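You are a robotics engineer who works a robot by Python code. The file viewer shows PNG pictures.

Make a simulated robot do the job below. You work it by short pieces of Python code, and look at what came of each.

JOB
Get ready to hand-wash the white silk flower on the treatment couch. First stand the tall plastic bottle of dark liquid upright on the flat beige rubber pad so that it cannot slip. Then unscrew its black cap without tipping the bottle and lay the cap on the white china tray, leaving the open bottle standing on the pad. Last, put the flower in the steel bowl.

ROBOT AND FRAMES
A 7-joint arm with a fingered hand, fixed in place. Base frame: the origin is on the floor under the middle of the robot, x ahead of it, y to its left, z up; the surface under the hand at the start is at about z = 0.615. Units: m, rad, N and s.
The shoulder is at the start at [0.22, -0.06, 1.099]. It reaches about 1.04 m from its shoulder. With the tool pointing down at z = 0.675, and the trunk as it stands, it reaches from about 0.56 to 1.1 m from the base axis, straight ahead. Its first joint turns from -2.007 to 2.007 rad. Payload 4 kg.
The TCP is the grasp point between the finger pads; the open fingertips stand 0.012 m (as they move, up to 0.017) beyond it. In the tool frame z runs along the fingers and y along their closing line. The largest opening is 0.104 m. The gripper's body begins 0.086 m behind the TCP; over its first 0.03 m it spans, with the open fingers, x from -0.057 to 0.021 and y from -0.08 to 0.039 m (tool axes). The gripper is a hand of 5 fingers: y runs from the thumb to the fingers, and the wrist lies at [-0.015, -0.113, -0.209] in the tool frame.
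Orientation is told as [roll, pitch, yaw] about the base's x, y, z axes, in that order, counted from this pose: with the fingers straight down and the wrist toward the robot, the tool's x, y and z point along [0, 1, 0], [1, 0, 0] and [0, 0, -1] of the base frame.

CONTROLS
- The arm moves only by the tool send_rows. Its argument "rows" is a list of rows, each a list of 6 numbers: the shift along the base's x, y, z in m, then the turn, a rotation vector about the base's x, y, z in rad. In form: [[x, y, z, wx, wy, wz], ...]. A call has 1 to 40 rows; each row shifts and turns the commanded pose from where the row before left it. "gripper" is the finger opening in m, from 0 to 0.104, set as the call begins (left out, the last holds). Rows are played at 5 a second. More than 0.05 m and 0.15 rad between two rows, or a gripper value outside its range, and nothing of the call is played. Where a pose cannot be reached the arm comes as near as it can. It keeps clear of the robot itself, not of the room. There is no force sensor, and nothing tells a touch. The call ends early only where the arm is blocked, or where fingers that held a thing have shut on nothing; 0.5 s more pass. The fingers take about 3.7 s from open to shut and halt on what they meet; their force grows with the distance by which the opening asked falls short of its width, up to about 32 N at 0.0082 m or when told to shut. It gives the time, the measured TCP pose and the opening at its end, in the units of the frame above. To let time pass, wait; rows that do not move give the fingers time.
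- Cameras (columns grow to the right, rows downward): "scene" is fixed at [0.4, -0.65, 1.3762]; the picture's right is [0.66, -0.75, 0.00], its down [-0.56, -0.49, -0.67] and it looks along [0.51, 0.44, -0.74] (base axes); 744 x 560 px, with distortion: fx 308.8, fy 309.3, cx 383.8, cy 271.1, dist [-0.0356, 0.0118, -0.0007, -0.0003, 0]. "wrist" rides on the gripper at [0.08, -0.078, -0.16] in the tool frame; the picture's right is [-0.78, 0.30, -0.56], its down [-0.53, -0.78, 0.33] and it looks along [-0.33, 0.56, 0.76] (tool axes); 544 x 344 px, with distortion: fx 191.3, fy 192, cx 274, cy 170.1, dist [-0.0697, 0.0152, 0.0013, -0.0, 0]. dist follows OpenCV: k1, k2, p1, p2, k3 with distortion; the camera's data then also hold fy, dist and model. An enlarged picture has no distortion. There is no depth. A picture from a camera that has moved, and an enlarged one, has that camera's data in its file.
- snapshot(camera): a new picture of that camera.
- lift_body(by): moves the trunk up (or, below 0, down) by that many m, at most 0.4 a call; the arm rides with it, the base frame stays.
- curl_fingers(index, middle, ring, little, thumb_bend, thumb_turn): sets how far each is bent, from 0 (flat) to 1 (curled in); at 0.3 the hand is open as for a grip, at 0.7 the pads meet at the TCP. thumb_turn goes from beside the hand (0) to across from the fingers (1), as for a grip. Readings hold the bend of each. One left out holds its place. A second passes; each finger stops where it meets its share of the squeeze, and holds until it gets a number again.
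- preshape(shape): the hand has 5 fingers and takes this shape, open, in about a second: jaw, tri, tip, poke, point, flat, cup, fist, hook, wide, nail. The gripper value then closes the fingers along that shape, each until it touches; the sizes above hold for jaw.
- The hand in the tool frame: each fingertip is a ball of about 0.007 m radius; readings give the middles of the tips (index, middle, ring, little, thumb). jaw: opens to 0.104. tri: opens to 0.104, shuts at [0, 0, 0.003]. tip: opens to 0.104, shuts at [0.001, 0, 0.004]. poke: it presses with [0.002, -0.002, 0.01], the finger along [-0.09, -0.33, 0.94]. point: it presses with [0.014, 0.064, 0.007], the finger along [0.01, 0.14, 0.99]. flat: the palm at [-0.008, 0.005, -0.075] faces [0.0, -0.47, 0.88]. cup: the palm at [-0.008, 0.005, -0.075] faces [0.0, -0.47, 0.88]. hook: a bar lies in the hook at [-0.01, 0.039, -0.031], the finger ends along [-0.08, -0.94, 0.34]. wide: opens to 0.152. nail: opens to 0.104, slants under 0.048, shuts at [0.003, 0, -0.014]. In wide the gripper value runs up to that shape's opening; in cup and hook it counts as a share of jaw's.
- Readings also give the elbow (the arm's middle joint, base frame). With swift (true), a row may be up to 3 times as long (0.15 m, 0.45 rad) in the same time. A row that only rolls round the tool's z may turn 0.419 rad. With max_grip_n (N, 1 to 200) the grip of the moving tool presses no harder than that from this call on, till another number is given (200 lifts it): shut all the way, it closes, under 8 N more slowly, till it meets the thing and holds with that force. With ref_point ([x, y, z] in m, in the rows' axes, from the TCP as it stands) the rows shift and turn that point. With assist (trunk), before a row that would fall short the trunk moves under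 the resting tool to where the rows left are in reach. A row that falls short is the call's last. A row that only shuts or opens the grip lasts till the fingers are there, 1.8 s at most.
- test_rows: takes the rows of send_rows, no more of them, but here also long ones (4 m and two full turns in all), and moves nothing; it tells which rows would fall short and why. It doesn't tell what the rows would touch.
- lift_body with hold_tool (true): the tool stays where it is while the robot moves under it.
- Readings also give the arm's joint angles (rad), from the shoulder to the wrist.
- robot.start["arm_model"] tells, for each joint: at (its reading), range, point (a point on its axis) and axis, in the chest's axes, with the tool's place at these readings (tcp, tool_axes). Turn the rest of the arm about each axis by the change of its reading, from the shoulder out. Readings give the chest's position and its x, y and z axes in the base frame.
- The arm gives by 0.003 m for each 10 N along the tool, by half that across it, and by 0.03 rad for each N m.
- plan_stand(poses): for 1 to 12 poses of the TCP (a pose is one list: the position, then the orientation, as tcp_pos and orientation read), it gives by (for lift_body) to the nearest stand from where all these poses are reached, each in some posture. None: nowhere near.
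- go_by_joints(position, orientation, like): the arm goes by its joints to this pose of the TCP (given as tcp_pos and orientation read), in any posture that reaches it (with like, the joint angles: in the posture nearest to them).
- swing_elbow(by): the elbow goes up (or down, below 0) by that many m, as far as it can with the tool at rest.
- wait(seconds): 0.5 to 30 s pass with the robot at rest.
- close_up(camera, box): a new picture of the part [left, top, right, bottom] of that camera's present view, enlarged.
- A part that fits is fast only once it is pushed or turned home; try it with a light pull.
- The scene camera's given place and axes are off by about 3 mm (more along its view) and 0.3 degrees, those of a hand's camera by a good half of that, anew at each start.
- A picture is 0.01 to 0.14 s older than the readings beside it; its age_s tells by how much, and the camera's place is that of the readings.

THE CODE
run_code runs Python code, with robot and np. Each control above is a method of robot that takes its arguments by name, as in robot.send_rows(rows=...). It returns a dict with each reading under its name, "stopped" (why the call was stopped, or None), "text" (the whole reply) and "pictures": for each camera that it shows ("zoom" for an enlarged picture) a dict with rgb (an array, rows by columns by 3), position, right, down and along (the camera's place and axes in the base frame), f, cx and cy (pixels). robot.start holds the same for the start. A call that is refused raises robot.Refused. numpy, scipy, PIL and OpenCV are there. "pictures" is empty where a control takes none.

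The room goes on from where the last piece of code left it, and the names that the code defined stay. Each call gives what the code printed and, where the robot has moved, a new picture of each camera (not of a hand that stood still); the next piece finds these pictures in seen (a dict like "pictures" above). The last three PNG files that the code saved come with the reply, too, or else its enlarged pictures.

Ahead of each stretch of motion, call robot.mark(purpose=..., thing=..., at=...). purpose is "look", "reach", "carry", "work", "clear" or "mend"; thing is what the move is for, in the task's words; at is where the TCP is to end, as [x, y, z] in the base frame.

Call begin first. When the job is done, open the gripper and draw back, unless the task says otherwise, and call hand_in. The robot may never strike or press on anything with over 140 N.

Request:
begin()

```text
The code runs in /workdir/runs/start0.
t: 0.0
tcp_pos: [0.6881, 0.2641, 0.9509]
orientation: [0.001, 0.001, 0.0]
finger_gap: 0.1038
shape: jaw
bend: [0.3, 0.3, 0.3, 0.3, 0.3, 0.97]
fingertips: [[0.0064, 0.057, 0.0036], [-0.0106, 0.0585, 0.0042], [-0.0278, 0.0598, -0.0006], [-0.0431, 0.0572, -0.0189], [-0.0001, -0.0598, 0.0017]]
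joint angles: [-1.477, 0.728, -0.986, 2.084, 1.047, 0.173, -0.215]
elbow: [0.2825, 0.2349, 1.3997]
trunk travel left (down, up): [-0.634, 0.276]
chest position: [0.2216, 0.0006, 1.0994]
chest axes: [[1.0, 0.0, -0.0008], [0.0, 1.0, -0.0006], [0.0008, 0.0006, 1.0]]
at 0 s; pictures: scene, wrist
```

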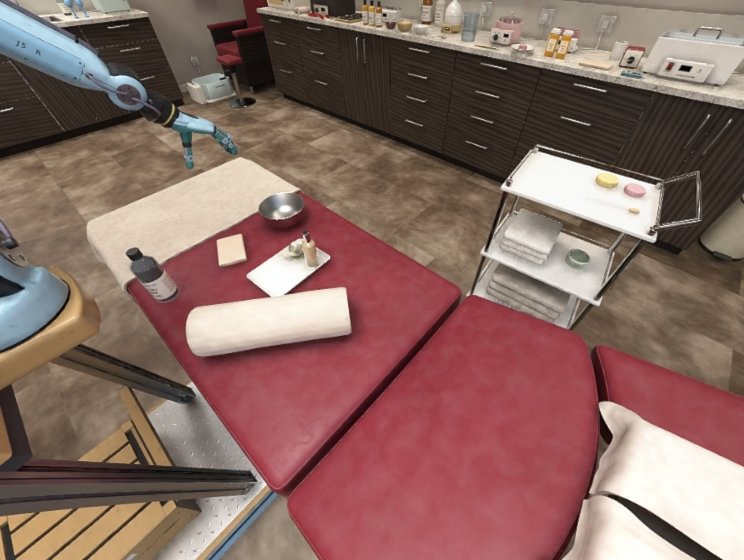

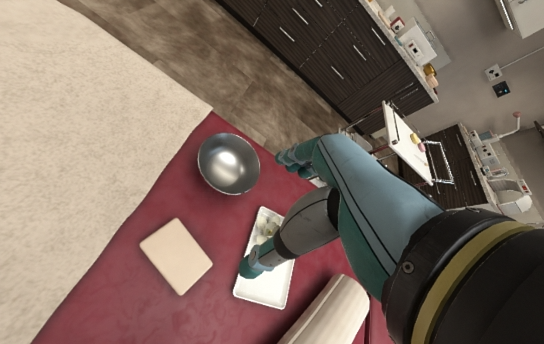

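```python
import json
print({k:(v if k!='pictures' else None) for k,v in robot.start.items()})
from PIL import Image
r=robot.close_up(camera="scene", box=[105,170,365,366])
z=r['pictures']['zoom']; print({k:v for k,v in z.items() if k!='rgb'}, z['rgb'].shape)
Z0=z
r=robot.close_up(camera="scene", box=[95,225,219,318]); Z1=r['pictures']['zoom']
r=robot.close_up(camera="scene", box=[220,205,344,298]); Z2=r['pictures']['zoom']
```

```text
{'stopped': None, 'text': 't: 0.0\ntcp_pos: [0.6881, 0.2641, 0.9509]\norientation: [0.001, 0.001, 0.0]\nfinger_gap: 0.1038\nshape: jaw\nbend: [0.3, 0.3, 0.3, 0.3, 0.3, 0.97]\nfingertips: [[0.0064, 0.057, 0.0036], [-0.0106, 0.0585, 0.0042], [-0.0278, 0.0598, -0.0006], [-0.0431, 0.0572, -0.0189], [-0.0001, -0.0598, 0.0017]]\njoint angles: [-1.477, 0.728, -0.986, 2.084, 1.047, 0.173, -0.215]\nelbow: [0.2825, 0.2349, 1.3997]\ntrunk travel left (down, up): [-0.634, 0.276]\nchest position: [0.2216, 0.0006, 1.0994]\nchest axes: [[1.0, 0.0, -0.0008], [0.0, 1.0, -0.0006], [0.0008, 0.0006, 1.0]]', 't': 0.0, 'tcp_pos': [0.6881, 0.2641, 0.9509], 'orientation': [0.001, 0.001, 0.0], 'finger_gap': 0.1038, 'shape': 'jaw', 'bend': [0.3, 0.3, 0.3, 0.3, 0.3, 0.97], 'fingertips': [[0.0064, 0.057, 0.0036], [-0.0106, 0.0585, 0.0042], [-0.0278, 0.0598, -0.0006], [-0.0431, 0.0572, -0.0189], [-0.0001, -0.0598, 0.0017]], 'joint angles': [-1.477, 0.728, -0.986, 2.084, 1.047, 0.173, -0.215], 'elbow': [0.2825, 0.2349, 1.3997], 'trunk travel left (down, up)': [-0.634, 0.276], 'chest position': [0.2216, 0.0006, 1.0994], 'chest axes': [[1.0, 0.0, -0.0008], [0.0, 1.0, -0.0006], [0.0008, 0.0006, 1.0]], 'pictures': None, 'arm_model': {'at': [-1.4769, 0.7285, -0.98663, 2.08392, 1.04667, 0.17209, -0.21537], 'range': [[-1.95477, 1.95477], [-0.31416, 2.70526], [-2.56563, 2.56563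], [0.03491, 2.56563], [-2.86234, 2.86234], [-2.00713, 2.00713], [-3.00197, 3.00197]], 'point': [[-0.0008, -0.0606, -0.0995], [-0.0009, -0.0606, 0.0005], [0.007, 0.0236, 0.0955], [0.0602, 0.2335, 0.3024], [0.1669, 0.2588, 0.2388], [0.3528, 0.2496, 0.0635], [0.395, 0.2496, 0.0076]], 'axis': [[0.0008, 0.0006, -1.0], [-0.9956, 0.0938, -0.0007], [0.0619, 0.6623, 0.7466], [-0.4903, 0.6718, -0.5553], [0.727, -0.0361, -0.6856], [0.1707, 0.9768, 0.1296], [0.6025, 0.0006, -0.7981]], 'slides': [False, False, False, False, False, False, False], 'tcp': [0.4665, 0.2647, -0.1457], 'tool_axes': [[0.0001, 1.0, 0.0008], [1.0, -0.0001, 0.0008], [0.0008, 0.0008, -1.0]]}}
{'position': array([ 0.4   , -0.65  ,  1.3762]), 'right': array([ 0.657 , -0.7539,  0.    ]), 'down': array([-0.5578, -0.486 , -0.6728]), 'along': array([ 0.5072,  0.442 , -0.7399]), 'f': 862.3, 'cx': 796.5, 'cy': 290.3, 'age_s': 0.051} (564, 744, 3)
at 0 s; pictures: 002_zoom.png, 003_zoom.png, 004_zoom.png
```

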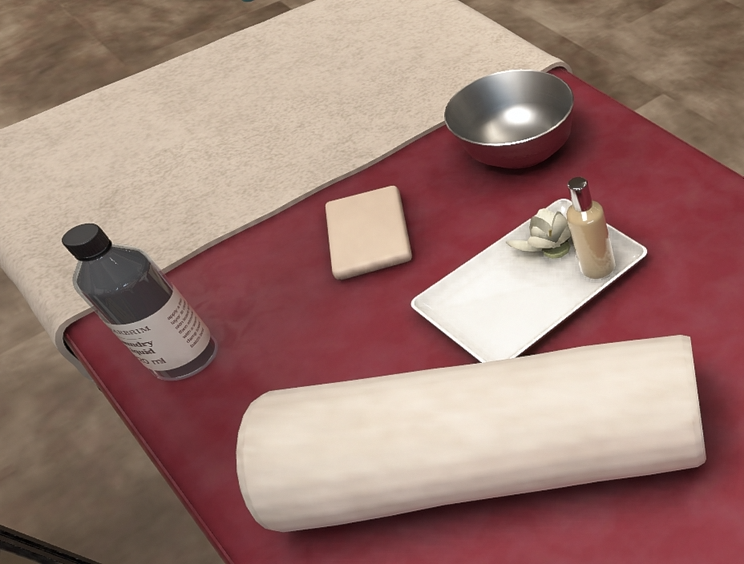

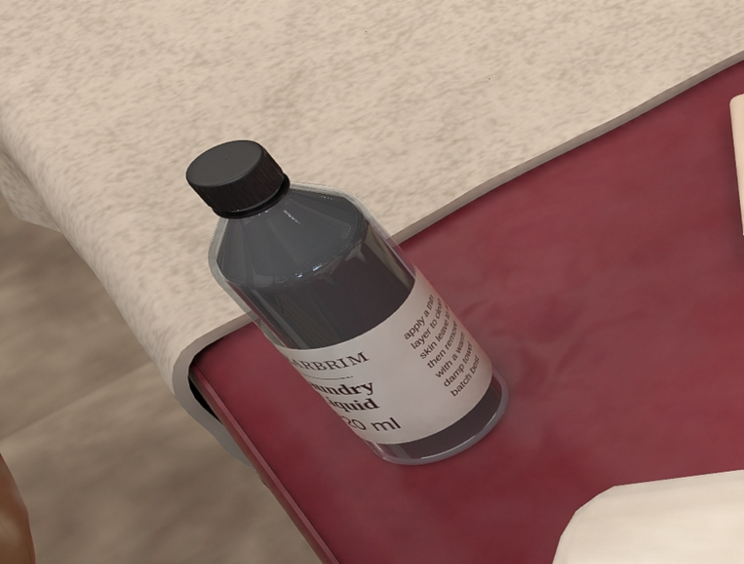

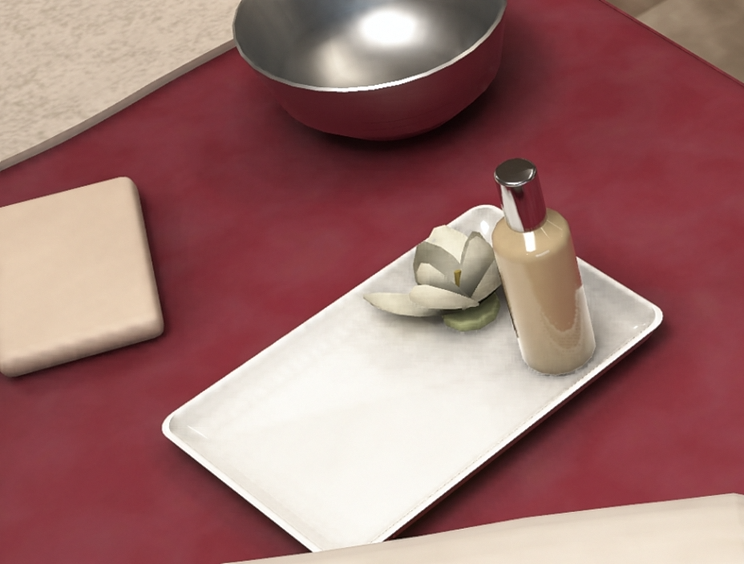

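```python
r=robot.close_up(camera="wrist", box=[120,195,240,315]); W1=r['pictures']['zoom']
r=robot.close_up(camera="wrist", box=[205,195,325,315]); W2=r['pictures']['zoom']
r=robot.close_up(camera="wrist", box=[180,115,280,215]); W3=r['pictures']['zoom']
for z in (Z1,Z2,W1,W2,W3): print({k:v for k,v in z.items() if k!='rgb'}, z['rgb'].shape)
print({k:v for k,v in robot.start['pictures']['wrist'].items() if k!='rgb'})
print({k:v for k,v in robot.start['pictures']['scene'].items() if k!='rgb'})
```

```text
{'position': array([ 0.4   , -0.65  ,  1.3762]), 'right': array([ 0.657 , -0.7539,  0.    ]), 'down': array([-0.5578, -0.486 , -0.6728]), 'along': array([ 0.5072,  0.442 , -0.7399]), 'f': 1779.2, 'cx': 1702.0, 'cy': 278.4, 'age_s': 0.051} (564, 744, 3)
{'position': array([ 0.4   , -0.65  ,  1.3762]), 'right': array([ 0.657 , -0.7539,  0.    ]), 'down': array([-0.5578, -0.486 , -0.6728]), 'along': array([ 0.5072,  0.442 , -0.7399]), 'f': 1828.7, 'cx': 979.6, 'cy': 398.7, 'age_s': 0.051} (564, 744, 3)
{'position': array([0.6106, 0.3467, 1.1121]), 'right': array([ 0.2955, -0.7767,  0.5563]), 'down': array([-0.777 , -0.5341, -0.333 ]), 'along': array([ 0.5558, -0.3338, -0.7613]), 'f': 511.6, 'cx': 537.7, 'cy': -66.7, 'age_s': 0.04} (346, 544, 3)
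{'position': array([0.6106, 0.3467, 1.1121]), 'right': array([ 0.2955, -0.7767,  0.5563]), 'down': array([-0.777 , -0.5341, -0.333 ]), 'along': array([ 0.5558, -0.3338, -0.7613]), 'f': 525.8, 'cx': 297.9, 'cy': -68.3, 'age_s': 0.04} (346, 544, 3)
{'position': array([0.6106, 0.3467, 1.1121]), 'right': array([ 0.2955, -0.7767,  0.5563]), 'down': array([-0.777 , -0.5341, -0.333 ]), 'along': array([ 0.5558, -0.3338, -0.7613]), 'f': 649.4, 'cx': 424.9, 'cy': 190.9, 'age_s': 0.04} (346, 544, 3)
{'position': array([0.6106, 0.3467, 1.1121]), 'right': array([ 0.2955, -0.7767,  0.5563]), 'down': array([-0.777 , -0.5341, -0.333 ]), 'along': array([ 0.5558, -0.3338, -0.7613]), 'f': 191.3, 'cx': 274.0, 'cy': 170.1, 'fy': 192.0, 'dist': array([-0.0697,  0.0152,  0.0013, -0.    ,  0.    ]), 'model': 'radial', 'age_s': 0.04}
{'position': array([ 0.4   , -0.65  ,  1.3762]), 'right': array([ 0.657 , -0.7539,  0.    ]), 'down': array([-0.5578, -0.486 , -0.6728]), 'along': array([ 0.5072,  0.442 , -0.7399]), 'f': 308.8, 'cx': 383.8, 'cy': 271.1, 'fy': 309.3, 'dist': array([-0.0356,  0.0118, -0.0007, -0.0003,  0.    ]), 'model': 'radial', 'age_s': 0.051}
at 0 s; pictures: 005_zoom.png, 006_zoom.png, 007_zoom.png
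```

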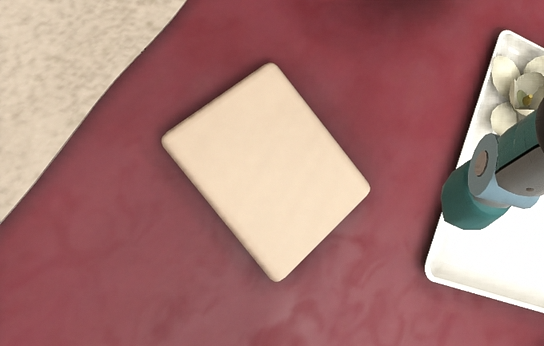

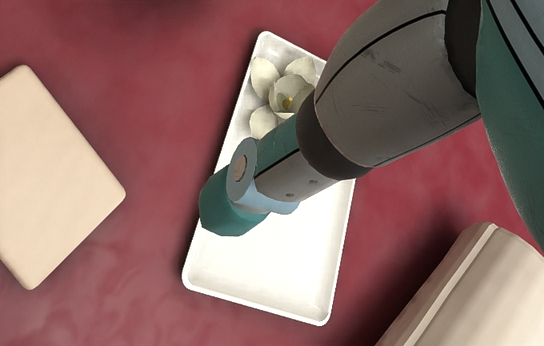

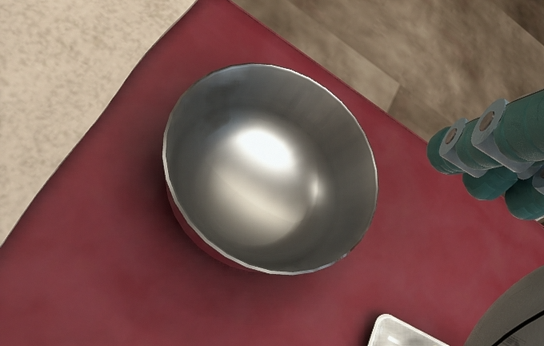

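```python
import cv2
from scipy.spatial.transform import Rotation as Rot
from scipy.optimize import least_squares
np.set_printoptions(precision=4, suppress=True)
def ray(c,uv):
    if 'dist' in c:
        K=np.array([[c['f'],0,c['cx']],[0,c['fy'],c['cy']],[0,0,1]])
        x,y=cv2.undistortPoints(np.array([[uv]],float),K,np.array(c['dist']))[0,0]
    else:
        x=(uv[0]-c['cx'])/c['f']; y=(uv[1]-c['cy'])/c['f']
    d=np.array(c['along'])+x*np.array(c['right'])+y*np.array(c['down'])
    return np.array(c['position']), d/np.linalg.norm(d)
def onz(c,uv,z):
    o,d=ray(c,uv); return o+d*(z-o[2])/d[2]
def proj(c,P):
    P=np.atleast_2d(P)-np.array(c['position'])
    X=np.stack([P@c['right'],P@c['down'],P@c['along']],1)
    if 'dist' in c:
        K=np.array([[c['f'],0,c['cx']],[0,c['fy'],c['cy']],[0,0,1]])
        return cv2.projectPoints(X,np.zeros(3),np.zeros(3),K,np.array(c['dist']))[0][:,0]
    return np.stack([c['cx']+c['f']*X[:,0]/X[:,2],c['cy']+c['f']*X[:,1]/X[:,2]],1)
def tri(*obs):
    A=np.zeros((3,3));b=np.zeros(3);rs=[]
    for c,uv in obs:
        o,d=ray(c,uv);M=np.eye(3)-np.outer(d,d);A+=M;b+=M@o;rs.append((o,M))
    p=np.linalg.solve(A,b)
    return p,[round(float(np.linalg.norm(M@(p-o))),4) for o,M in rs]
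print('pad')
for a,b in [((325,201),(161,139)),((397,185),(272,62)),((412,253),(371,188)),((334,273),(277,283))]:
    print(tri((Z0,a),(W1,b)))
print('tray')
for a,b in [((163,428),(184,285)),((484,205),(263,32))]:
    print(tri((Z2,a),(W2,b)))
print('flower centre',tri((Z2,(457,273)),(W2,(288,101))))
r=robot.close_up(camera="scene", box=[120,240,190,310]); Z3=r['pictures']['zoom']
r=robot.close_up(camera="scene", box=[275,225,335,270]); Z4=r['pictures']['zoom']
r=robot.close_up(camera="scene", box=[200,225,264,273]); Z5=r['pictures']['zoom']
```

```text
pad
(array([0.6242, 0.3544, 0.6326]), [0.0042, 0.0042])
(array([0.7037, 0.3182, 0.6273]), [0.0046, 0.0046])
(array([0.647 , 0.1937, 0.626 ]), [0.0046, 0.0046])
(array([0.5668, 0.2309, 0.6297]), [0.004, 0.004])
tray
(array([0.6005, 0.1171, 0.6296]), [0.0032, 0.0032])
(array([0.8315, 0.1301, 0.6278]), [0.0026, 0.0026])
flower centre (array([0.7755, 0.0819, 0.6403]), [0.0037, 0.0037])
at 0 s; pictures: 008_zoom.png, 009_zoom.png, 010_zoom.png
```

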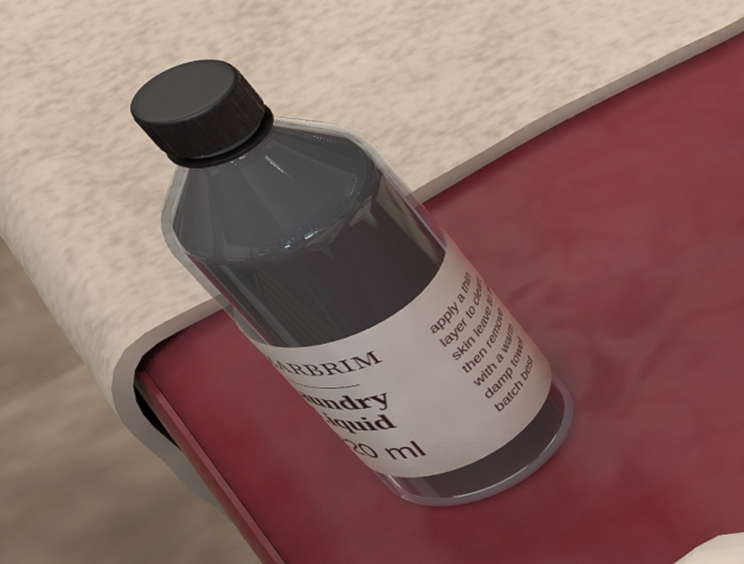

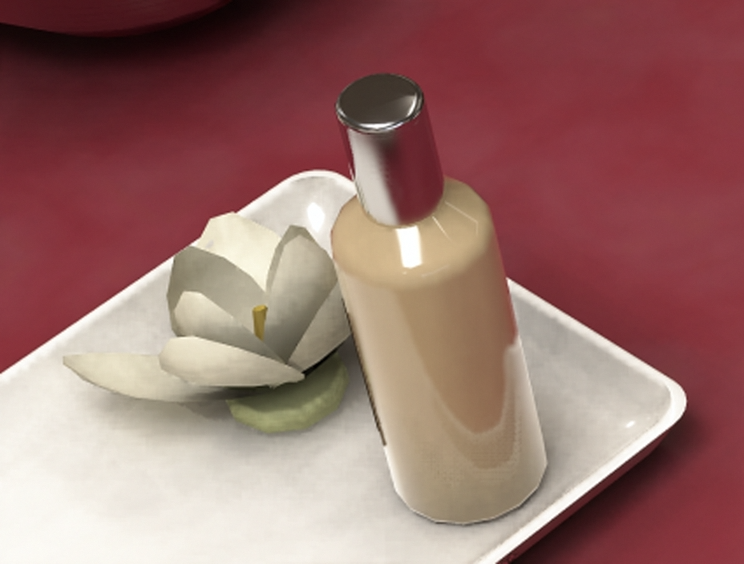

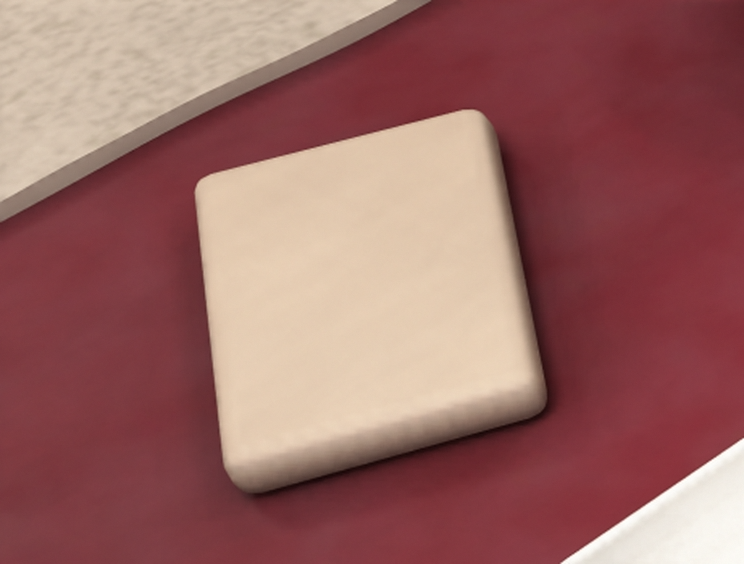

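```python
R0=np.array([[0,1,0],[1,0,0],[0,0,-1]],float).T
def Rtool(o): return Rot.from_euler('xyz',o).as_matrix()@R0
def ori(R): return Rot.from_matrix(R@R0.T).as_euler('xyz')
def circ(c,pts,z):
    P=np.array([onz(c,p,z)[:2] for p in pts])
    s=least_squares(lambda q:np.linalg.norm(P-q[:2],axis=1)-q[2],[*P.mean(0),0.03])
    return s.x,np.abs(s.fun).max()
print('bottom',circ(Z3,[(385,482),(400,497),(440,506),(490,500),(540,472),(570,432),(574,410)],0.615))
for z in (0.78,0.79,0.80,0.81,0.82): print(z,circ(Z3,[(131,106),(150,77),(180,63),(210,59),(236,74),(225,99),(190,119),(155,123)],z))
print('small',circ(Z4,[(392,482),(415,514),(465,524),(515,510),(546,470)],0.62))
for z in (0.73,0.74,0.75): print(z,onz(Z4,(380,101),z))
s=robot.start
tips=np.array(s['tcp_pos'])+np.array(s['fingertips'])@Rtool(s['orientation']).T
r=robot.close_up(camera="scene", box=[160,105,256,177]); Z6=r['pictures']['zoom']
def overlay(c,pts,name,scale=1,rad=None):
    im=np.ascontiguousarray(c['rgb']).copy()
    if scale!=1: im=cv2.resize(im,None,fx=scale,fy=scale,interpolation=cv2.INTER_CUBIC)
    pts=np.atleast_2d(pts)
    for P,p in zip(pts,proj(c,pts)):
        q=(p+0.5)*scale-0.5
        if np.abs(q).max()>1e4: continue
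        cv2.circle(im,(int(round(q[0])),int(round(q[1]))),1,(0,255,0),-1)
        if rad: cv2.circle(im,(int(round(q[0])),int(round(q[1]))),int(round(scale*rad*c['f']/((P-c['position'])@c['along']))),(255,255,0),1)
    Image.fromarray(im).save(name)
overlay(Z6,tips,'a.png',1.5,0.007)
overlay(s['pictures']['wrist'],tips,'b.png',2,0.007)
```

```text
bottom (array([0.3983, 0.2517, 0.0336]), np.float64(0.0012959556483986556))
0.78 (array([0.3982, 0.2916, 0.0166]), np.float64(0.0007073694563583671))
0.79 (array([0.3982, 0.2758, 0.0164]), np.float64(0.0006955048194064242))
0.8 (array([0.3983, 0.26  , 0.0161]), np.float64(0.0006836401824950634))
0.81 (array([0.3983, 0.2442, 0.0158]), np.float64(0.0006717755456272234))
0.82 (array([0.3983, 0.2284, 0.0155]), np.float64(0.0006599109087044325))
small (array([0.7892, 0.0093, 0.0212]), np.float64(0.0003091494342522018))
0.73 [0.8034 0.0331 0.73  ]
0.74 [0.7971 0.0225 0.74  ]
0.75 [0.7909 0.0119 0.75  ]
at 0 s; pictures: a.png, b.png
```

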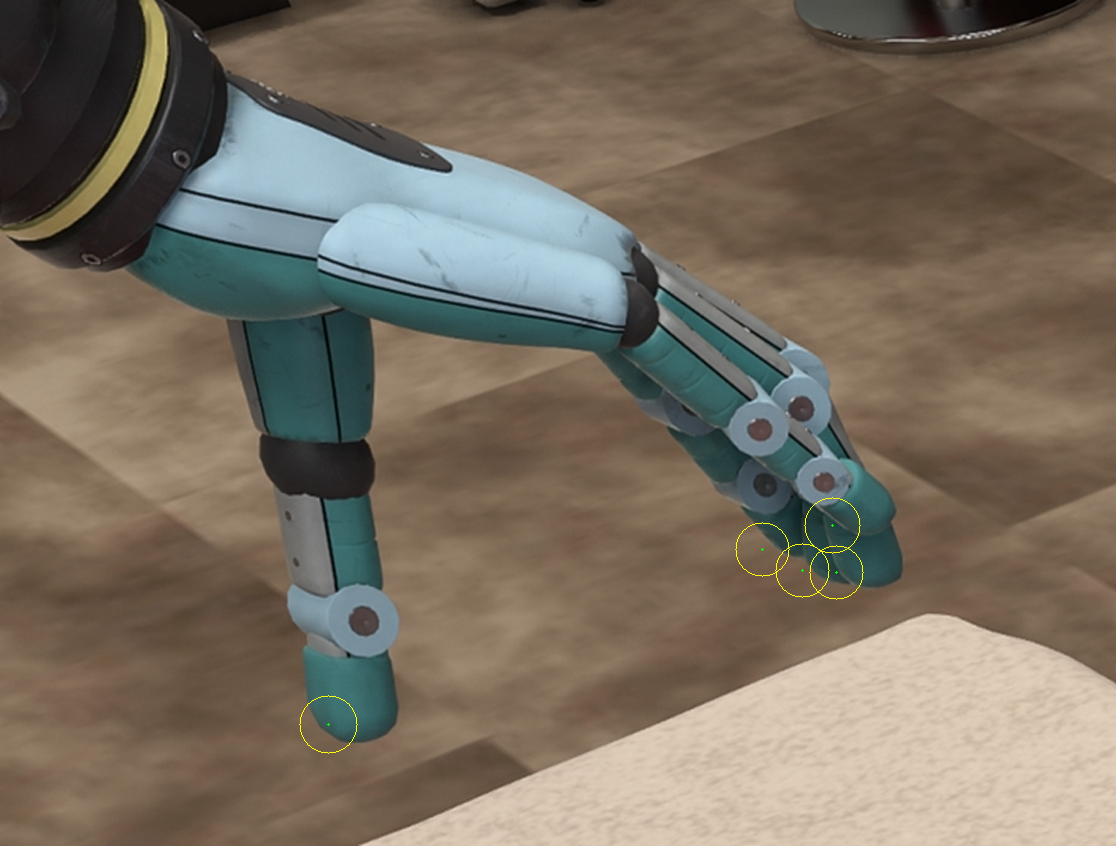

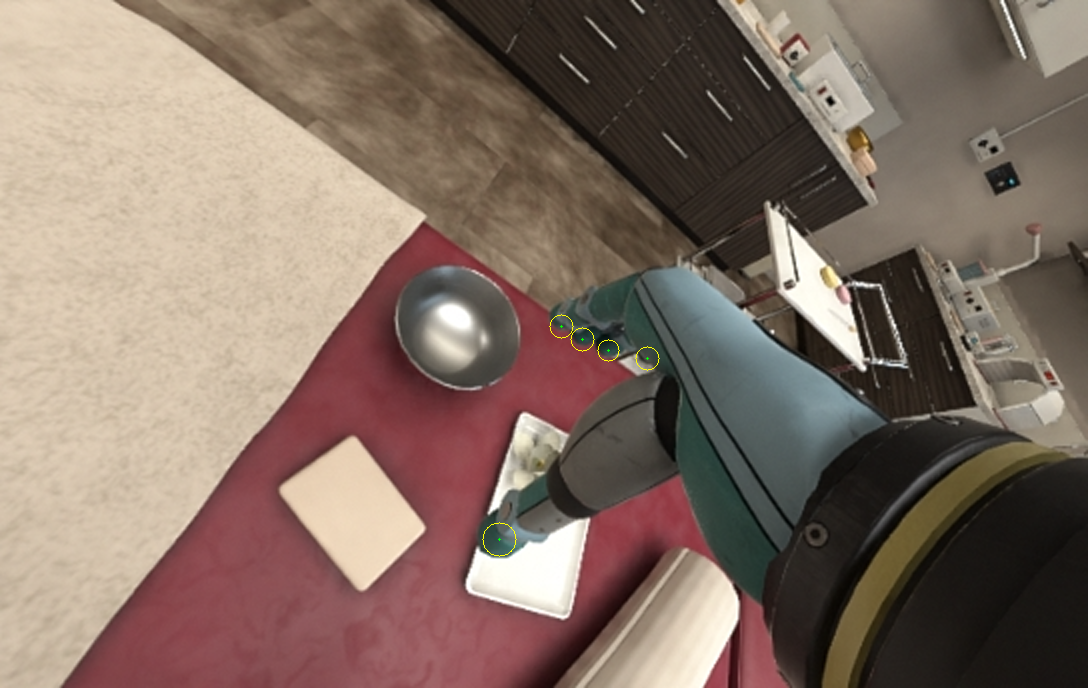

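```python
cur=dict(robot.start)
p0=np.array(cur['tcp_pos'])
for yaw in (-2.4,-1.8,-1.2,-0.6,0,0.6,1.2):
    rows=[[0.39-p0[0],0.25-p0[1],0.88-p0[2],0,0,yaw],[0,0,-0.085,0,0,0]]
    r=robot.test_rows(rows=rows); print(yaw,r['text'])
print({k:v for k,v in r.items()})
```

```text
-2.4 every row is in reach
fingertips at the last pose, as now bent (base frame): [[0.35, 0.208, 0.794], [0.338, 0.219, 0.793], [0.327, 0.232, 0.797], [0.318, 0.244, 0.816], [0.433, 0.291, 0.795]]
-1.8 every row is in reach
fingertips at the last pose, as now bent (base frame): [[0.382, 0.193, 0.794], [0.365, 0.196, 0.793], [0.348, 0.2, 0.797], [0.334, 0.205, 0.816], [0.402, 0.309, 0.795]]
-1.2 every row is in reach
fingertips at the last pose, as now bent (base frame): [[0.416, 0.199, 0.794], [0.4, 0.192, 0.793], [0.384, 0.186, 0.797], [0.37, 0.182, 0.816], [0.368, 0.306, 0.795]]
-0.6 would fall short: row 2 (row 2: the arm would meet the robot's body; short by 0.081 m and 0.0 rad; another posture of the arm reaches the last pose; with assist the robot looks for a place from which the rows are in reach)
fingertips at the last pose, as now bent (base frame): [[0.44, 0.223, 0.794], [0.432, 0.209, 0.793], [0.422, 0.195, 0.797], [0.412, 0.183, 0.816], [0.34, 0.284, 0.795]]
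0 would fall short: row 1 (row 1: the arm would meet the robot's body; short by 0.23 m and 0.0 rad; another posture of the arm reaches the last pose; with assist the robot looks for a place from which the rows are in reach)
fingertips at the last pose, as now bent (base frame): [[0.447, 0.257, 0.794], [0.448, 0.24, 0.793], [0.448, 0.223, 0.797], [0.446, 0.208, 0.816], [0.33, 0.251, 0.795]]
0.6 would fall short: row 1, 2 (row 1: joint 4 at its end (1 is at the shoulder); short by 0.099 m and 0.192 rad; the last pose is in reach with the trunk moved by 0.1 m; with assist the robot looks for a place from which the rows are in reach)
fingertips at the last pose, as now bent (base frame): [[0.434, 0.289, 0.794], [0.444, 0.275, 0.793], [0.454, 0.261, 0.797], [0.46, 0.248, 0.816], [0.34, 0.218, 0.795]]
1.2 would fall short: row 1, 2 (row 1: joint 4 at its end (1 is at the shoulder); short by 0.112 m and 0.436 rad; the last pose is in reach with the trunk moved by 0.1 m; with assist the robot looks for a place from which the rows are in reach)
fingertips at the last pose, as now bent (base frame): [[0.404, 0.307, 0.794], [0.421, 0.302, 0.793], [0.437, 0.296, 0.797], [0.45, 0.289, 0.816], [0.368, 0.196, 0.795]]
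{'stopped': None, 'text': 'would fall short: row 1, 2 (row 1: joint 4 at its end (1 is at the shoulder); short by 0.112 m and 0.436 rad; the last pose is in reach with the trunk moved by 0.1 m; with assist the robot looks for a place from which the rows are in reach)\nfingertips at the last pose, as now bent (base frame): [[0.404, 0.307, 0.794], [0.421, 0.302, 0.793], [0.437, 0.296, 0.797], [0.45, 0.289, 0.816], [0.368, 0.196, 0.795]]', 'would fall short': 'row 1, 2 (row 1: joint 4 at its end (1 is at the shoulder); short by 0.112 m and 0.436 rad; the last pose is in reach with the trunk moved by 0.1 m; with assist the robot looks for a place from which the rows are in reach)', 'fingertips at the last pose, as now bent (base frame)': [[0.404, 0.307, 0.794], [0.421, 0.302, 0.793], [0.437, 0.296, 0.797], [0.45, 0.289, 0.816], [0.368, 0.196, 0.795]], 'pictures': {}}
at 0 s; pictures: scene, wrist
```

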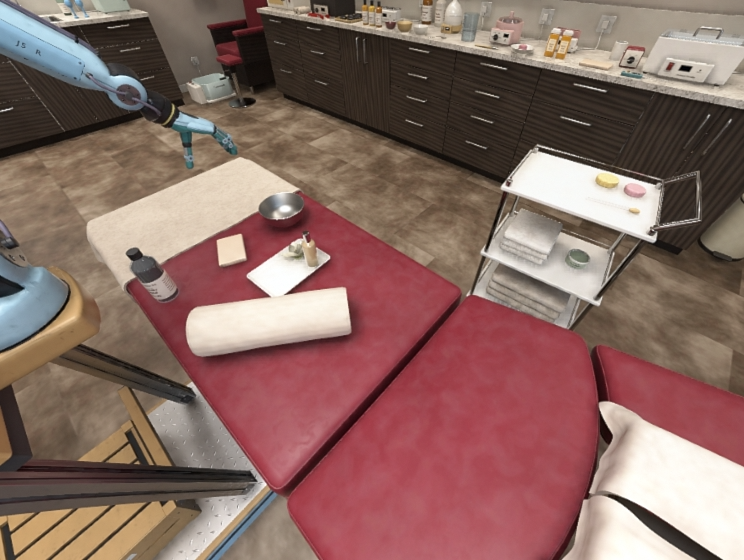

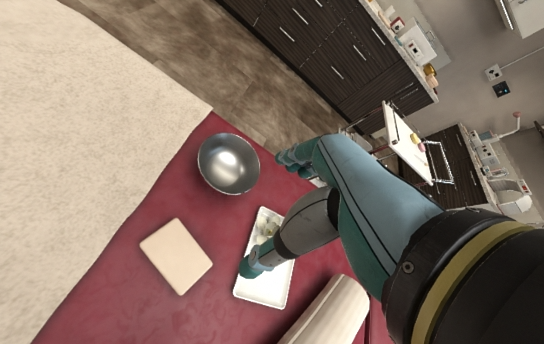

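```python
for yaw,y2 in ((-1.5,-1.5),(-1.8,-1.8),(-1.8,-2.2),(-1.8,-2.6)):
    rows=[[0.39-p0[0],0.25-p0[1],0.88-p0[2],0,0,yaw],[0,0,-0.085,0,0,0],[0,0,0.04,0,0,0],[0.24,0.03,0,0,0,y2-yaw],[0,0,-0.028,0,0,0]]+[[0,0,0,0,0,0.2]]*26
    r=robot.test_rows(rows=rows); print(yaw,y2,r['text'].split('\n')[0])
for d in (-0.2,0.2):
    rows=[[0.63-p0[0],0.28-p0[1],0.81-p0[2],0,0,0]]+[[0,0,0,0,0,d]]*20
    r=robot.test_rows(rows=rows); print(d,r['text'].split('\n')[0])
```

```text
-1.5 -1.5 every row is in reach
-1.8 -1.8 every row is in reach
-1.8 -2.2 every row is in reach
-1.8 -2.6 every row is in reach
-0.2 every row is in reach
0.2 every row is in reach
at 0 s; pictures: scene, wrist
```

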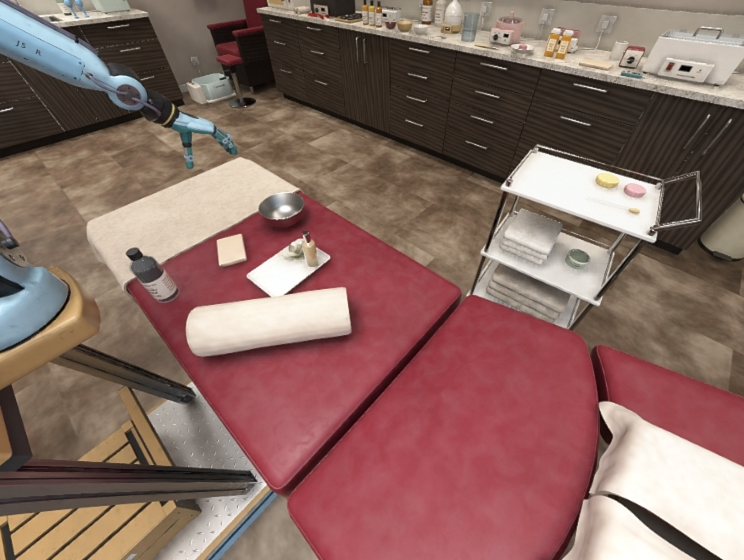

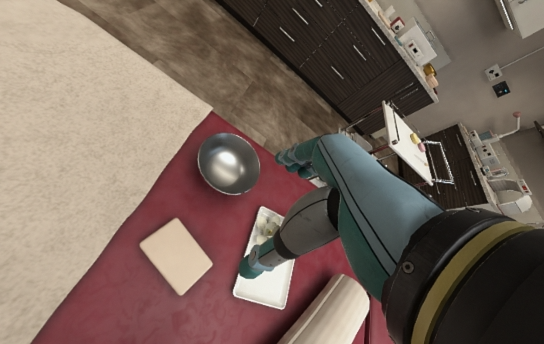

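```python
cmd={'p':np.array(robot.start['tcp_pos']),'R':Rtool([0,0,0])}
def brief(r):
    print({k:r.get(k) for k in ('stopped','t','tcp_pos','orientation','finger_gap','bend','fingertips','joint angles','elbow')})
def bez(P,s):
    P=[np.array(p,float) for p in P]
    while len(P)>1: P=[a+(b-a)*s for a,b in zip(P[:-1],P[1:])]
    return P[0]
def ease(t,a=0.3):
    v=1/(1-a)
    if t<a: return v*t*t/(2*a)
    if t>1-a: return 1-v*(1-t)**2/(2*a)
    return v*(t-a/2)
def plan(target,rv=(0,0,0),via=(),v=0.04,w=0.13,nmin=2,start=None):
    ps=cmd['p'] if start is None else np.array(start)
    ss=np.linspace(0,1,201); pts=np.array([bez([ps,*via,target],s) for s in ss])
    L=np.r_[0,np.cumsum(np.linalg.norm(np.diff(pts,axis=0),axis=1))]
    rv=np.array(rv,float)
    n=max(nmin,int(np.ceil(max(L[-1]/v,np.linalg.norm(rv)/w)/0.7)))
    e=np.array([ease(t) for t in np.linspace(0,1,n+1)])
    Q=np.array([[np.interp(x*L[-1],L,pts[:,k]) for k in range(3)] for x in e])
    return [list(map(float,np.r_[Q[i+1]-Q[i],rv*(e[i+1]-e[i])])) for i in range(n)]
def rv_to(R): return Rot.from_matrix(R@cmd['R'].T).as_rotvec()
def play(rows,**k):
    global last
    r=robot.send_rows(rows=rows,**k); last=r
    for q in rows:
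        cmd['p']=cmd['p']+np.array(q[:3]); cmd['R']=Rot.from_rotvec(q[3:]).as_matrix()@cmd['R']
    brief(r); print('cmd',cmd['p'],ori(cmd['R']))
    return r
tgt=[0.388,0.256,0.85]
rows=plan(tgt,(0,0,-1.8),via=[[0.55,0.30,0.95],[0.39,0.27,0.94]])
print(len(rows),robot.test_rows(rows=rows+[[0,0,-0.055,0,0,0]])['text'])
if 'every row' in robot.test_rows(rows=rows+[[0,0,-0.055,0,0,0]])['text']:
    robot.mark(purpose="reach",thing="tall plastic bottle of dark liquid",at=[0.388,0.256,0.797])
    brief(robot.preshape(shape="tri"))
    r1=play(rows,gripper=0.07)
```

```text
20 every row is in reach
fingertips at the last pose, as now bent (base frame): [[0.38, 0.199, 0.794], [0.363, 0.202, 0.793], [0.346, 0.206, 0.797], [0.332, 0.211, 0.816], [0.4, 0.315, 0.795]]
{'stopped': None, 't': 0.9, 'tcp_pos': [0.6881, 0.264, 0.9509], 'orientation': [0.001, 0.003, 0.0], 'finger_gap': 0.1021, 'bend': [0.31, 0.3, 0.92, 0.92, 0.3, 0.97], 'fingertips': [[0.0099, 0.0576, 0.0029], [-0.0097, 0.0592, 0.0031], [-0.0257, -0.0065, -0.0505], [-0.0359, -0.0089, -0.0556], [-0.0001, -0.0598, 0.0017]], 'joint angles': [-1.478, 0.73, -0.988, 2.084, 1.045, 0.175, -0.215], 'elbow': [0.2819, 0.235, 1.4005]}
{'stopped': None, 't': 8.0, 'tcp_pos': [0.3862, 0.2572, 0.8517], 'orientation': [0.001, 0.0, -1.802], 'finger_gap': 0.0725, 'bend': [0.43, 0.43, 0.95, 0.96, 0.42, 0.99], 'fingertips': [[0.0086, 0.0424, 0.0044], [-0.0093, 0.0421, 0.0036], [-0.0249, -0.0063, -0.0552], [-0.036, -0.0077, -0.062], [-0.0006, -0.0424, 0.0037]], 'joint angles': [-1.429, 0.714, -0.305, 2.107, 0.087, 0.984, 2.861], 'elbow': [0.2761, 0.2413, 1.3966]}
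cmd [0.388 0.256 0.85 ] [ 0.   0.  -1.8]
at 8 s; pictures: scene, wrist
```

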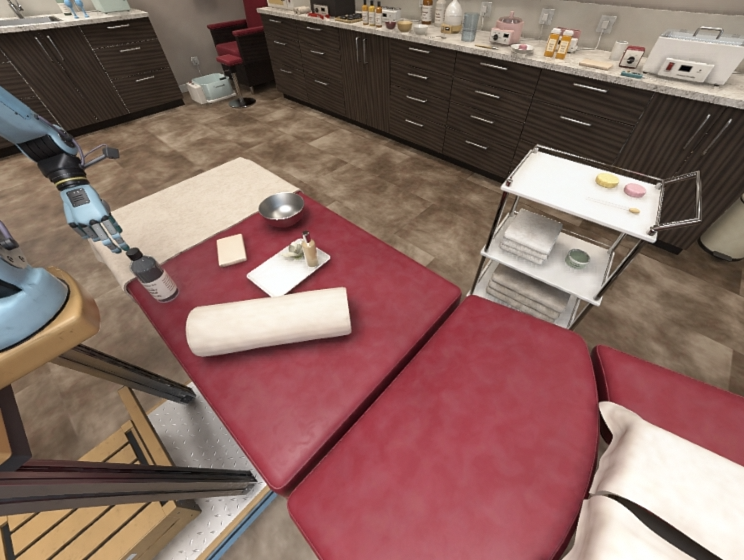

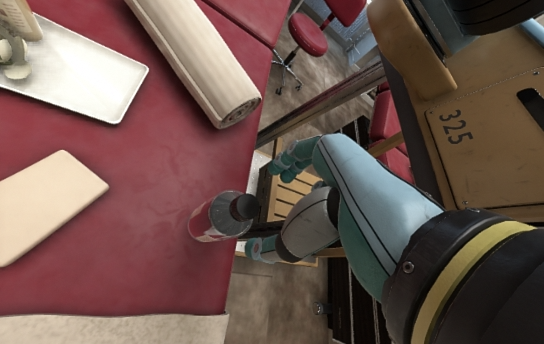

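```python
WA=seen['wrist']; SA=seen['scene']
WA1=robot.close_up(camera="wrist", box=[170,150,330,270])['pictures']['zoom']
WA2=robot.close_up(camera="wrist", box=[0,40,180,280])['pictures']['zoom']
SA1=robot.close_up(camera="scene", box=[75,205,171,277])['pictures']['zoom']
def tipsw(r): return np.array(r['tcp_pos'])+np.array(r['fingertips'])@Rtool(r['orientation']).T
overlay(WA1,tipsw(r1),'a.png',2,0.007)
overlay(WA,tipsw(r1),'b.png',2,0.007)
overlay(SA1,tipsw(r1),'c.png',1.5,0.007)
```

```text
at 8 s; pictures: a.png, b.png, c.png
```

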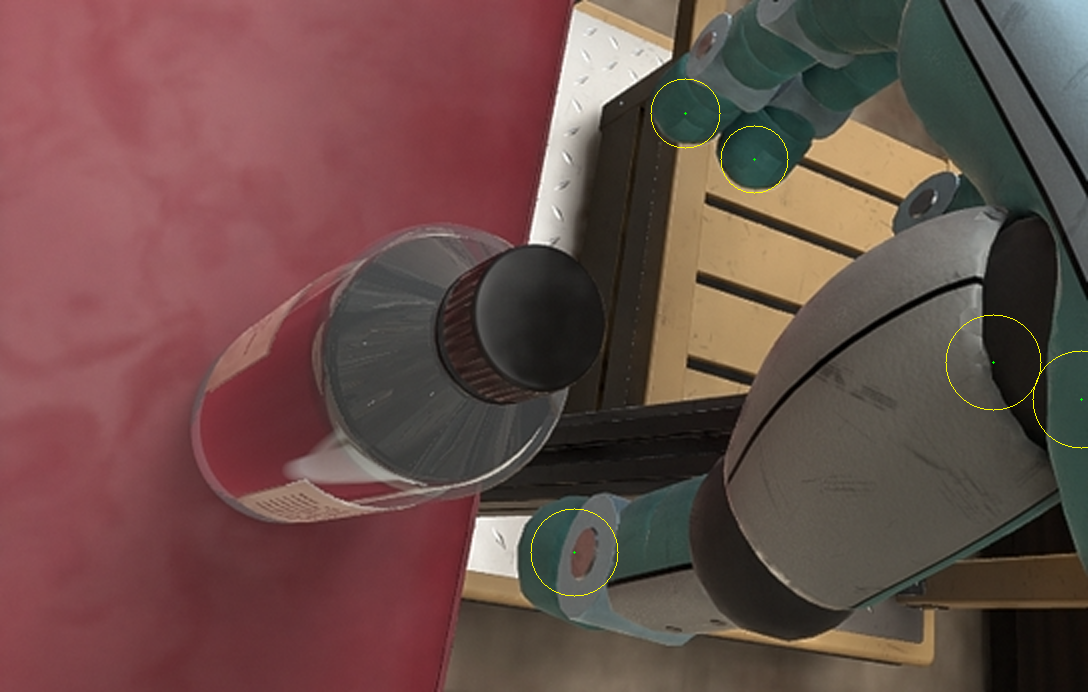

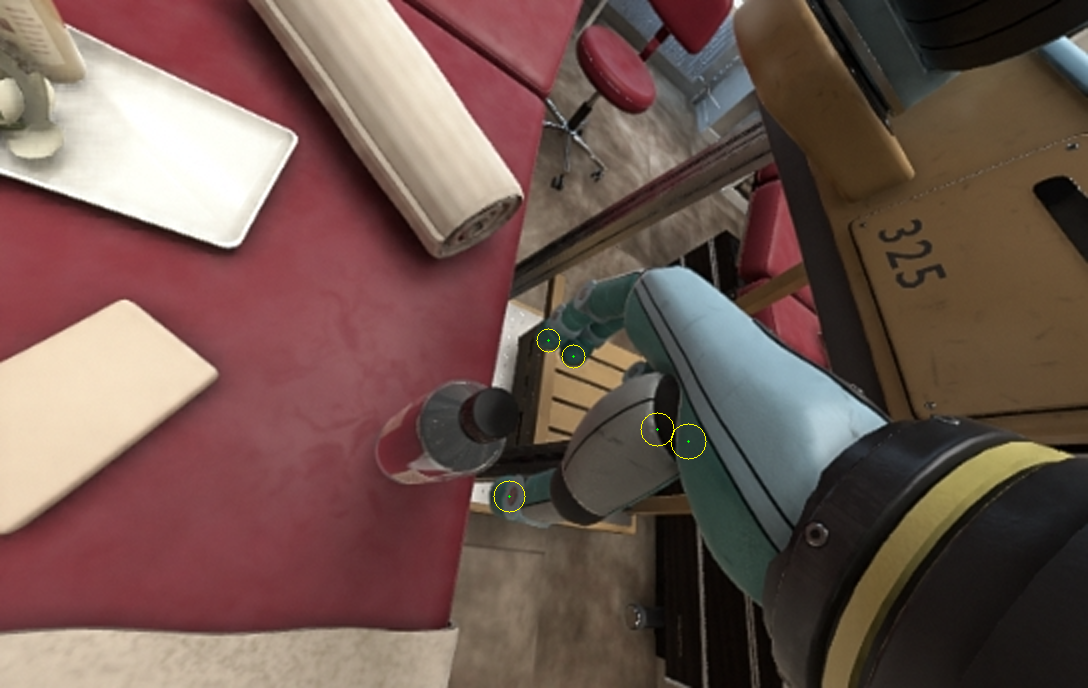

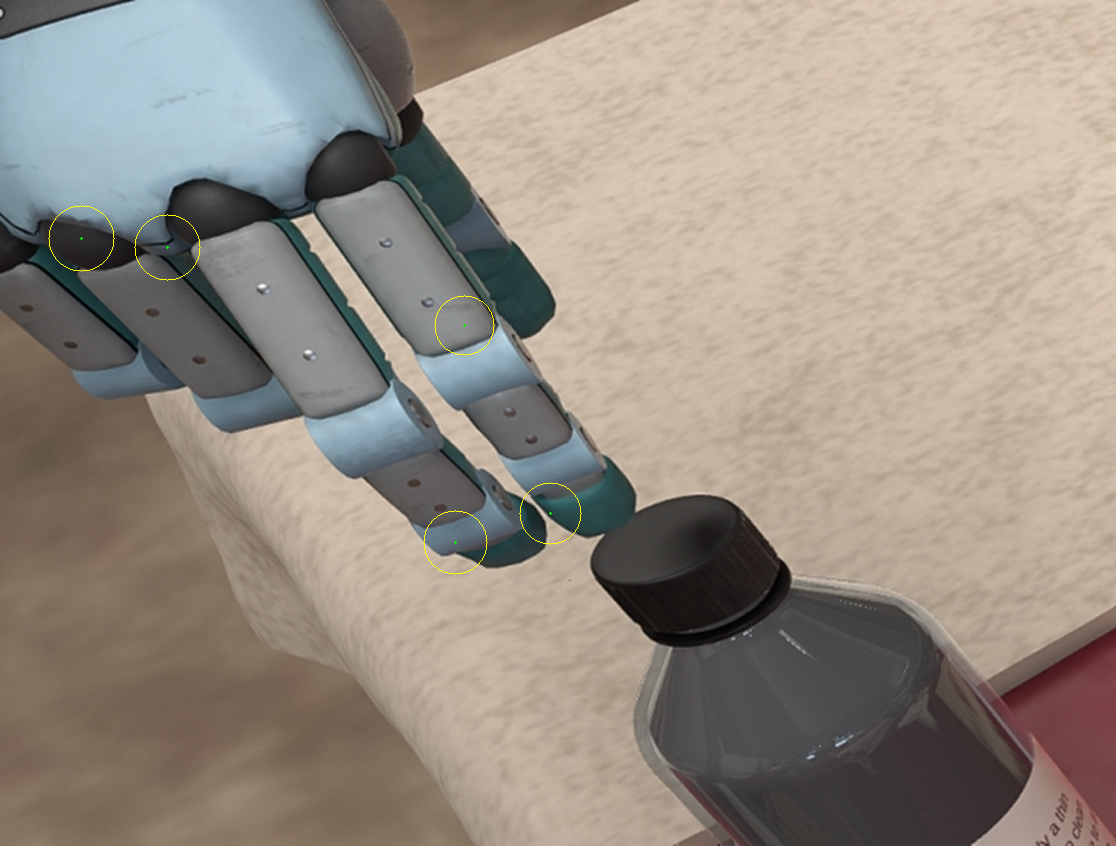

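```python
def un(uv,s): return ((uv[0]+0.5)/s-0.5,(uv[1]+0.5)/s-0.5)
def isscene(c): return np.allclose(c['position'],[0.4,-0.65,1.3762],atol=1e-3)
def corr(c,x):
    q=x[:6] if isscene(c) else x[6:12]
    A=np.stack([c['right'],c['down'],c['along']],1)
    B=A@Rot.from_rotvec(q[3:]).as_matrix()
    d=dict(c); d['position']=np.array(c['position'])+A@q[:3]; d['right'],d['down'],d['along']=B.T
    return d
t0=tipsw(robot.start); t1=tipsw(r1)
known=[(Z6,un((357,711),1.5),t0[4],.002),(Z6,un((865,507),1.5),t0[3],.0015),(Z6,un((872,558),1.5),t0[2],.0015),
(SA1,un((598,500),1.5),t1[0],.0015),(SA1,un((507,531),1.5),t1[1],.0015),(SA1,un((514,302),1.5),t1[4],.002),
(WA1,un((686,110),2),t1[0],.001),(WA1,un((753,155),2),t1[1],.001),(WA1,un((571,555),2),t1[4],.0015)]
pairs={'padA':[(Z5,(197,183)),(W1,(162,139)),(WA,un((2,533),2))],
'padB':[(Z5,(481,111)),(W1,(272,63))],
'padC':[(Z5,(540,392)),(W1,(370,188)),(WA,un((125,300),2))],
'padD':[(Z5,(231,468)),(W1,(277,282)),(WA,un((217,374),2))],
'trayA':[(Z2,(164,428)),(W2,(185,286)),(WA,un((234,246),2))],
'trayB':[(Z2,(484,205)),(W2,(263,32))],
'trayD':[(W2,(324,324)),(WA,un((297,136),2))],
'flower':[(Z4,(260,309)),(W2,(288,101))],
'cap':[(Z3,(184,91)),(WA1,un((540,317),2))]}
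def resid(x):
    out=list(x[:3]/.003)+list(x[3:6]/.005)+list(x[6:9]/.0017)+list(x[9:12]/.003)
    for c,uv,P,s in known:
        o,d=ray(corr(c,x),uv); out+=list(np.cross(d,P-o)/s)
    for k,ob in pairs.items():
        ob=[(corr(c,x),uv) for c,uv in ob]; P,_=tri(*ob)
        for c,uv in ob:
            o,d=ray(c,uv); out+=list(np.cross(d,P-o)/(.0005 if k=='cap' else .0012))
    return np.array(out)
X=least_squares(resid,np.zeros(12),x_scale=0.003,diff_step=None).x; print(X)
for k,ob in pairs.items(): print(k,tri(*[(corr(c,X),uv) for c,uv in ob]))
C=lambda c:corr(c,X)
capP=tri(*[(C(c),uv) for c,uv in pairs['cap']])[0]
print('cap wrist',circ(C(WA1),[un(p,2) for p in [(535,244),(585,268),(605,325),(585,375),(545,391),(497,368),(475,310),(493,262)]],capP[2]))
for z in (0.61,0.615,0.62):
    print(z,'bottom',circ(C(Z3),[(400,497),(440,506),(490,500),(540,472),(570,432)],z),circ(C(WA1),[un(p,2) for p in [(205,378),(193,410),(192,440),(203,475),(228,503),(262,520)]],z))
```

```text
[-0.0028  0.001  -0.0009 -0.0019 -0.0044 -0.0018  0.0001  0.0001 -0.
 -0.0023 -0.001   0.0004]
padA (array([0.6186, 0.3548, 0.6286]), [0.0005, 0.0007, 0.0003])
padB (array([0.6967, 0.3186, 0.6283]), [0.0002, 0.0002])
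padC (array([0.6405, 0.1951, 0.6249]), [0.0007, 0.0005, 0.0003])
padD (array([0.5616, 0.2319, 0.628 ]), [0.0001, 0.0004, 0.0004])
trayA (array([0.5962, 0.118 , 0.6301]), [0.0005, 0.0012, 0.0015])
trayB (array([0.8255, 0.1317, 0.6295]), [0.0007, 0.0007])
trayD (array([ 0.6043, -0.0316,  0.6309]), [0.0005, 0.0005])
flower (array([0.7703, 0.0838, 0.6421]), [0.0008, 0.0008])
cap (array([0.39  , 0.2509, 0.8068]), [0.0, 0.0])
cap wrist (array([0.3895, 0.2505, 0.0155]), np.float64(0.00020451662846259107))
0.61 bottom (array([0.3897, 0.2583, 0.0331]), np.float64(0.0010662433458778)) (array([0.3875, 0.2501, 0.0344]), np.float64(0.00017423360248448871))
0.615 bottom (array([0.3898, 0.2523, 0.0329]), np.float64(0.001059285266489629)) (array([0.3887, 0.2509, 0.034 ]), np.float64(0.00017206788240176768))
0.62 bottom (array([0.3898, 0.2464, 0.0327]), np.float64(0.0010523271878736945)) (array([0.3899, 0.2517, 0.0336]), np.float64(0.00016990216235034106))
at 8 s; pictures: none, as the robot has not moved
```

```python
capP=np.array([0.3897,0.2507,0.8068])
def ring(c,r,z,n=36): 
    a=np.linspace(0,2*np.pi,n,endpoint=False); return np.stack([c[0]+r*np.cos(a),c[1]+r*np.sin(a),0*a+z],1)
overlay(C(Z3),np.vstack([ring(capP,.016,.8068),ring(capP,.016,.789),ring(capP,.034,.6165),ring(capP,.034,.755)]),'a.png',1.5)
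print('pad front bottom',onz(C(Z5),(390,457),0.6165),[onz(C(Z5),(385,418),z) for z in (0.626,0.63,0.634)])
robot.mark(purpose="reach",thing="tall plastic bottle of dark liquid",at=[0.390,0.251,0.8005])
r2=play(plan([0.3900,0.2513,0.8005],via=[[0.390,0.2513,0.835]],v=0.015),gripper=0.052)
WB1=robot.close_up(camera="wrist", box=[210,160,330,250])['pictures']['zoom']
SB1=robot.close_up(camera="scene", box=[100,225,164,273])['pictures']['zoom']
overlay(C(WB1),tipsw(r2)[[0,1,4]],'b.png',2,0.007)
overlay(C(SB1),tipsw(r2)[[0,1,4]],'c.png',1,0.007)
```

```text
pad front bottom [0.5979 0.214  0.6165] [array([0.6029, 0.2189, 0.626 ]), array([0.6018, 0.2143, 0.63  ]), array([0.6007, 0.2096, 0.634 ])]
{'stopped': None, 't': 9.4, 'tcp_pos': [0.3884, 0.2524, 0.8028], 'orientation': [0.001, 0.0, -1.802], 'finger_gap': 0.052, 'bend': [0.5, 0.5, 0.95, 0.96, 0.5, 1.0], 'fingertips': [[0.0096, 0.0327, 0.0044], [-0.0095, 0.0323, 0.0039], [-0.0249, -0.0063, -0.0552], [-0.0367, -0.0092, -0.0618], [0.0001, -0.0334, 0.0028]], 'joint angles': [-1.45, 0.831, -0.335, 2.098, 0.159, 0.894, 2.8], 'elbow': [0.2762, 0.2764, 1.3563]}
cmd [0.39   0.2513 0.8005] [ 0.   0.  -1.8]
at 9 s; pictures: scene, wrist, a.png, b.png, c.png
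```

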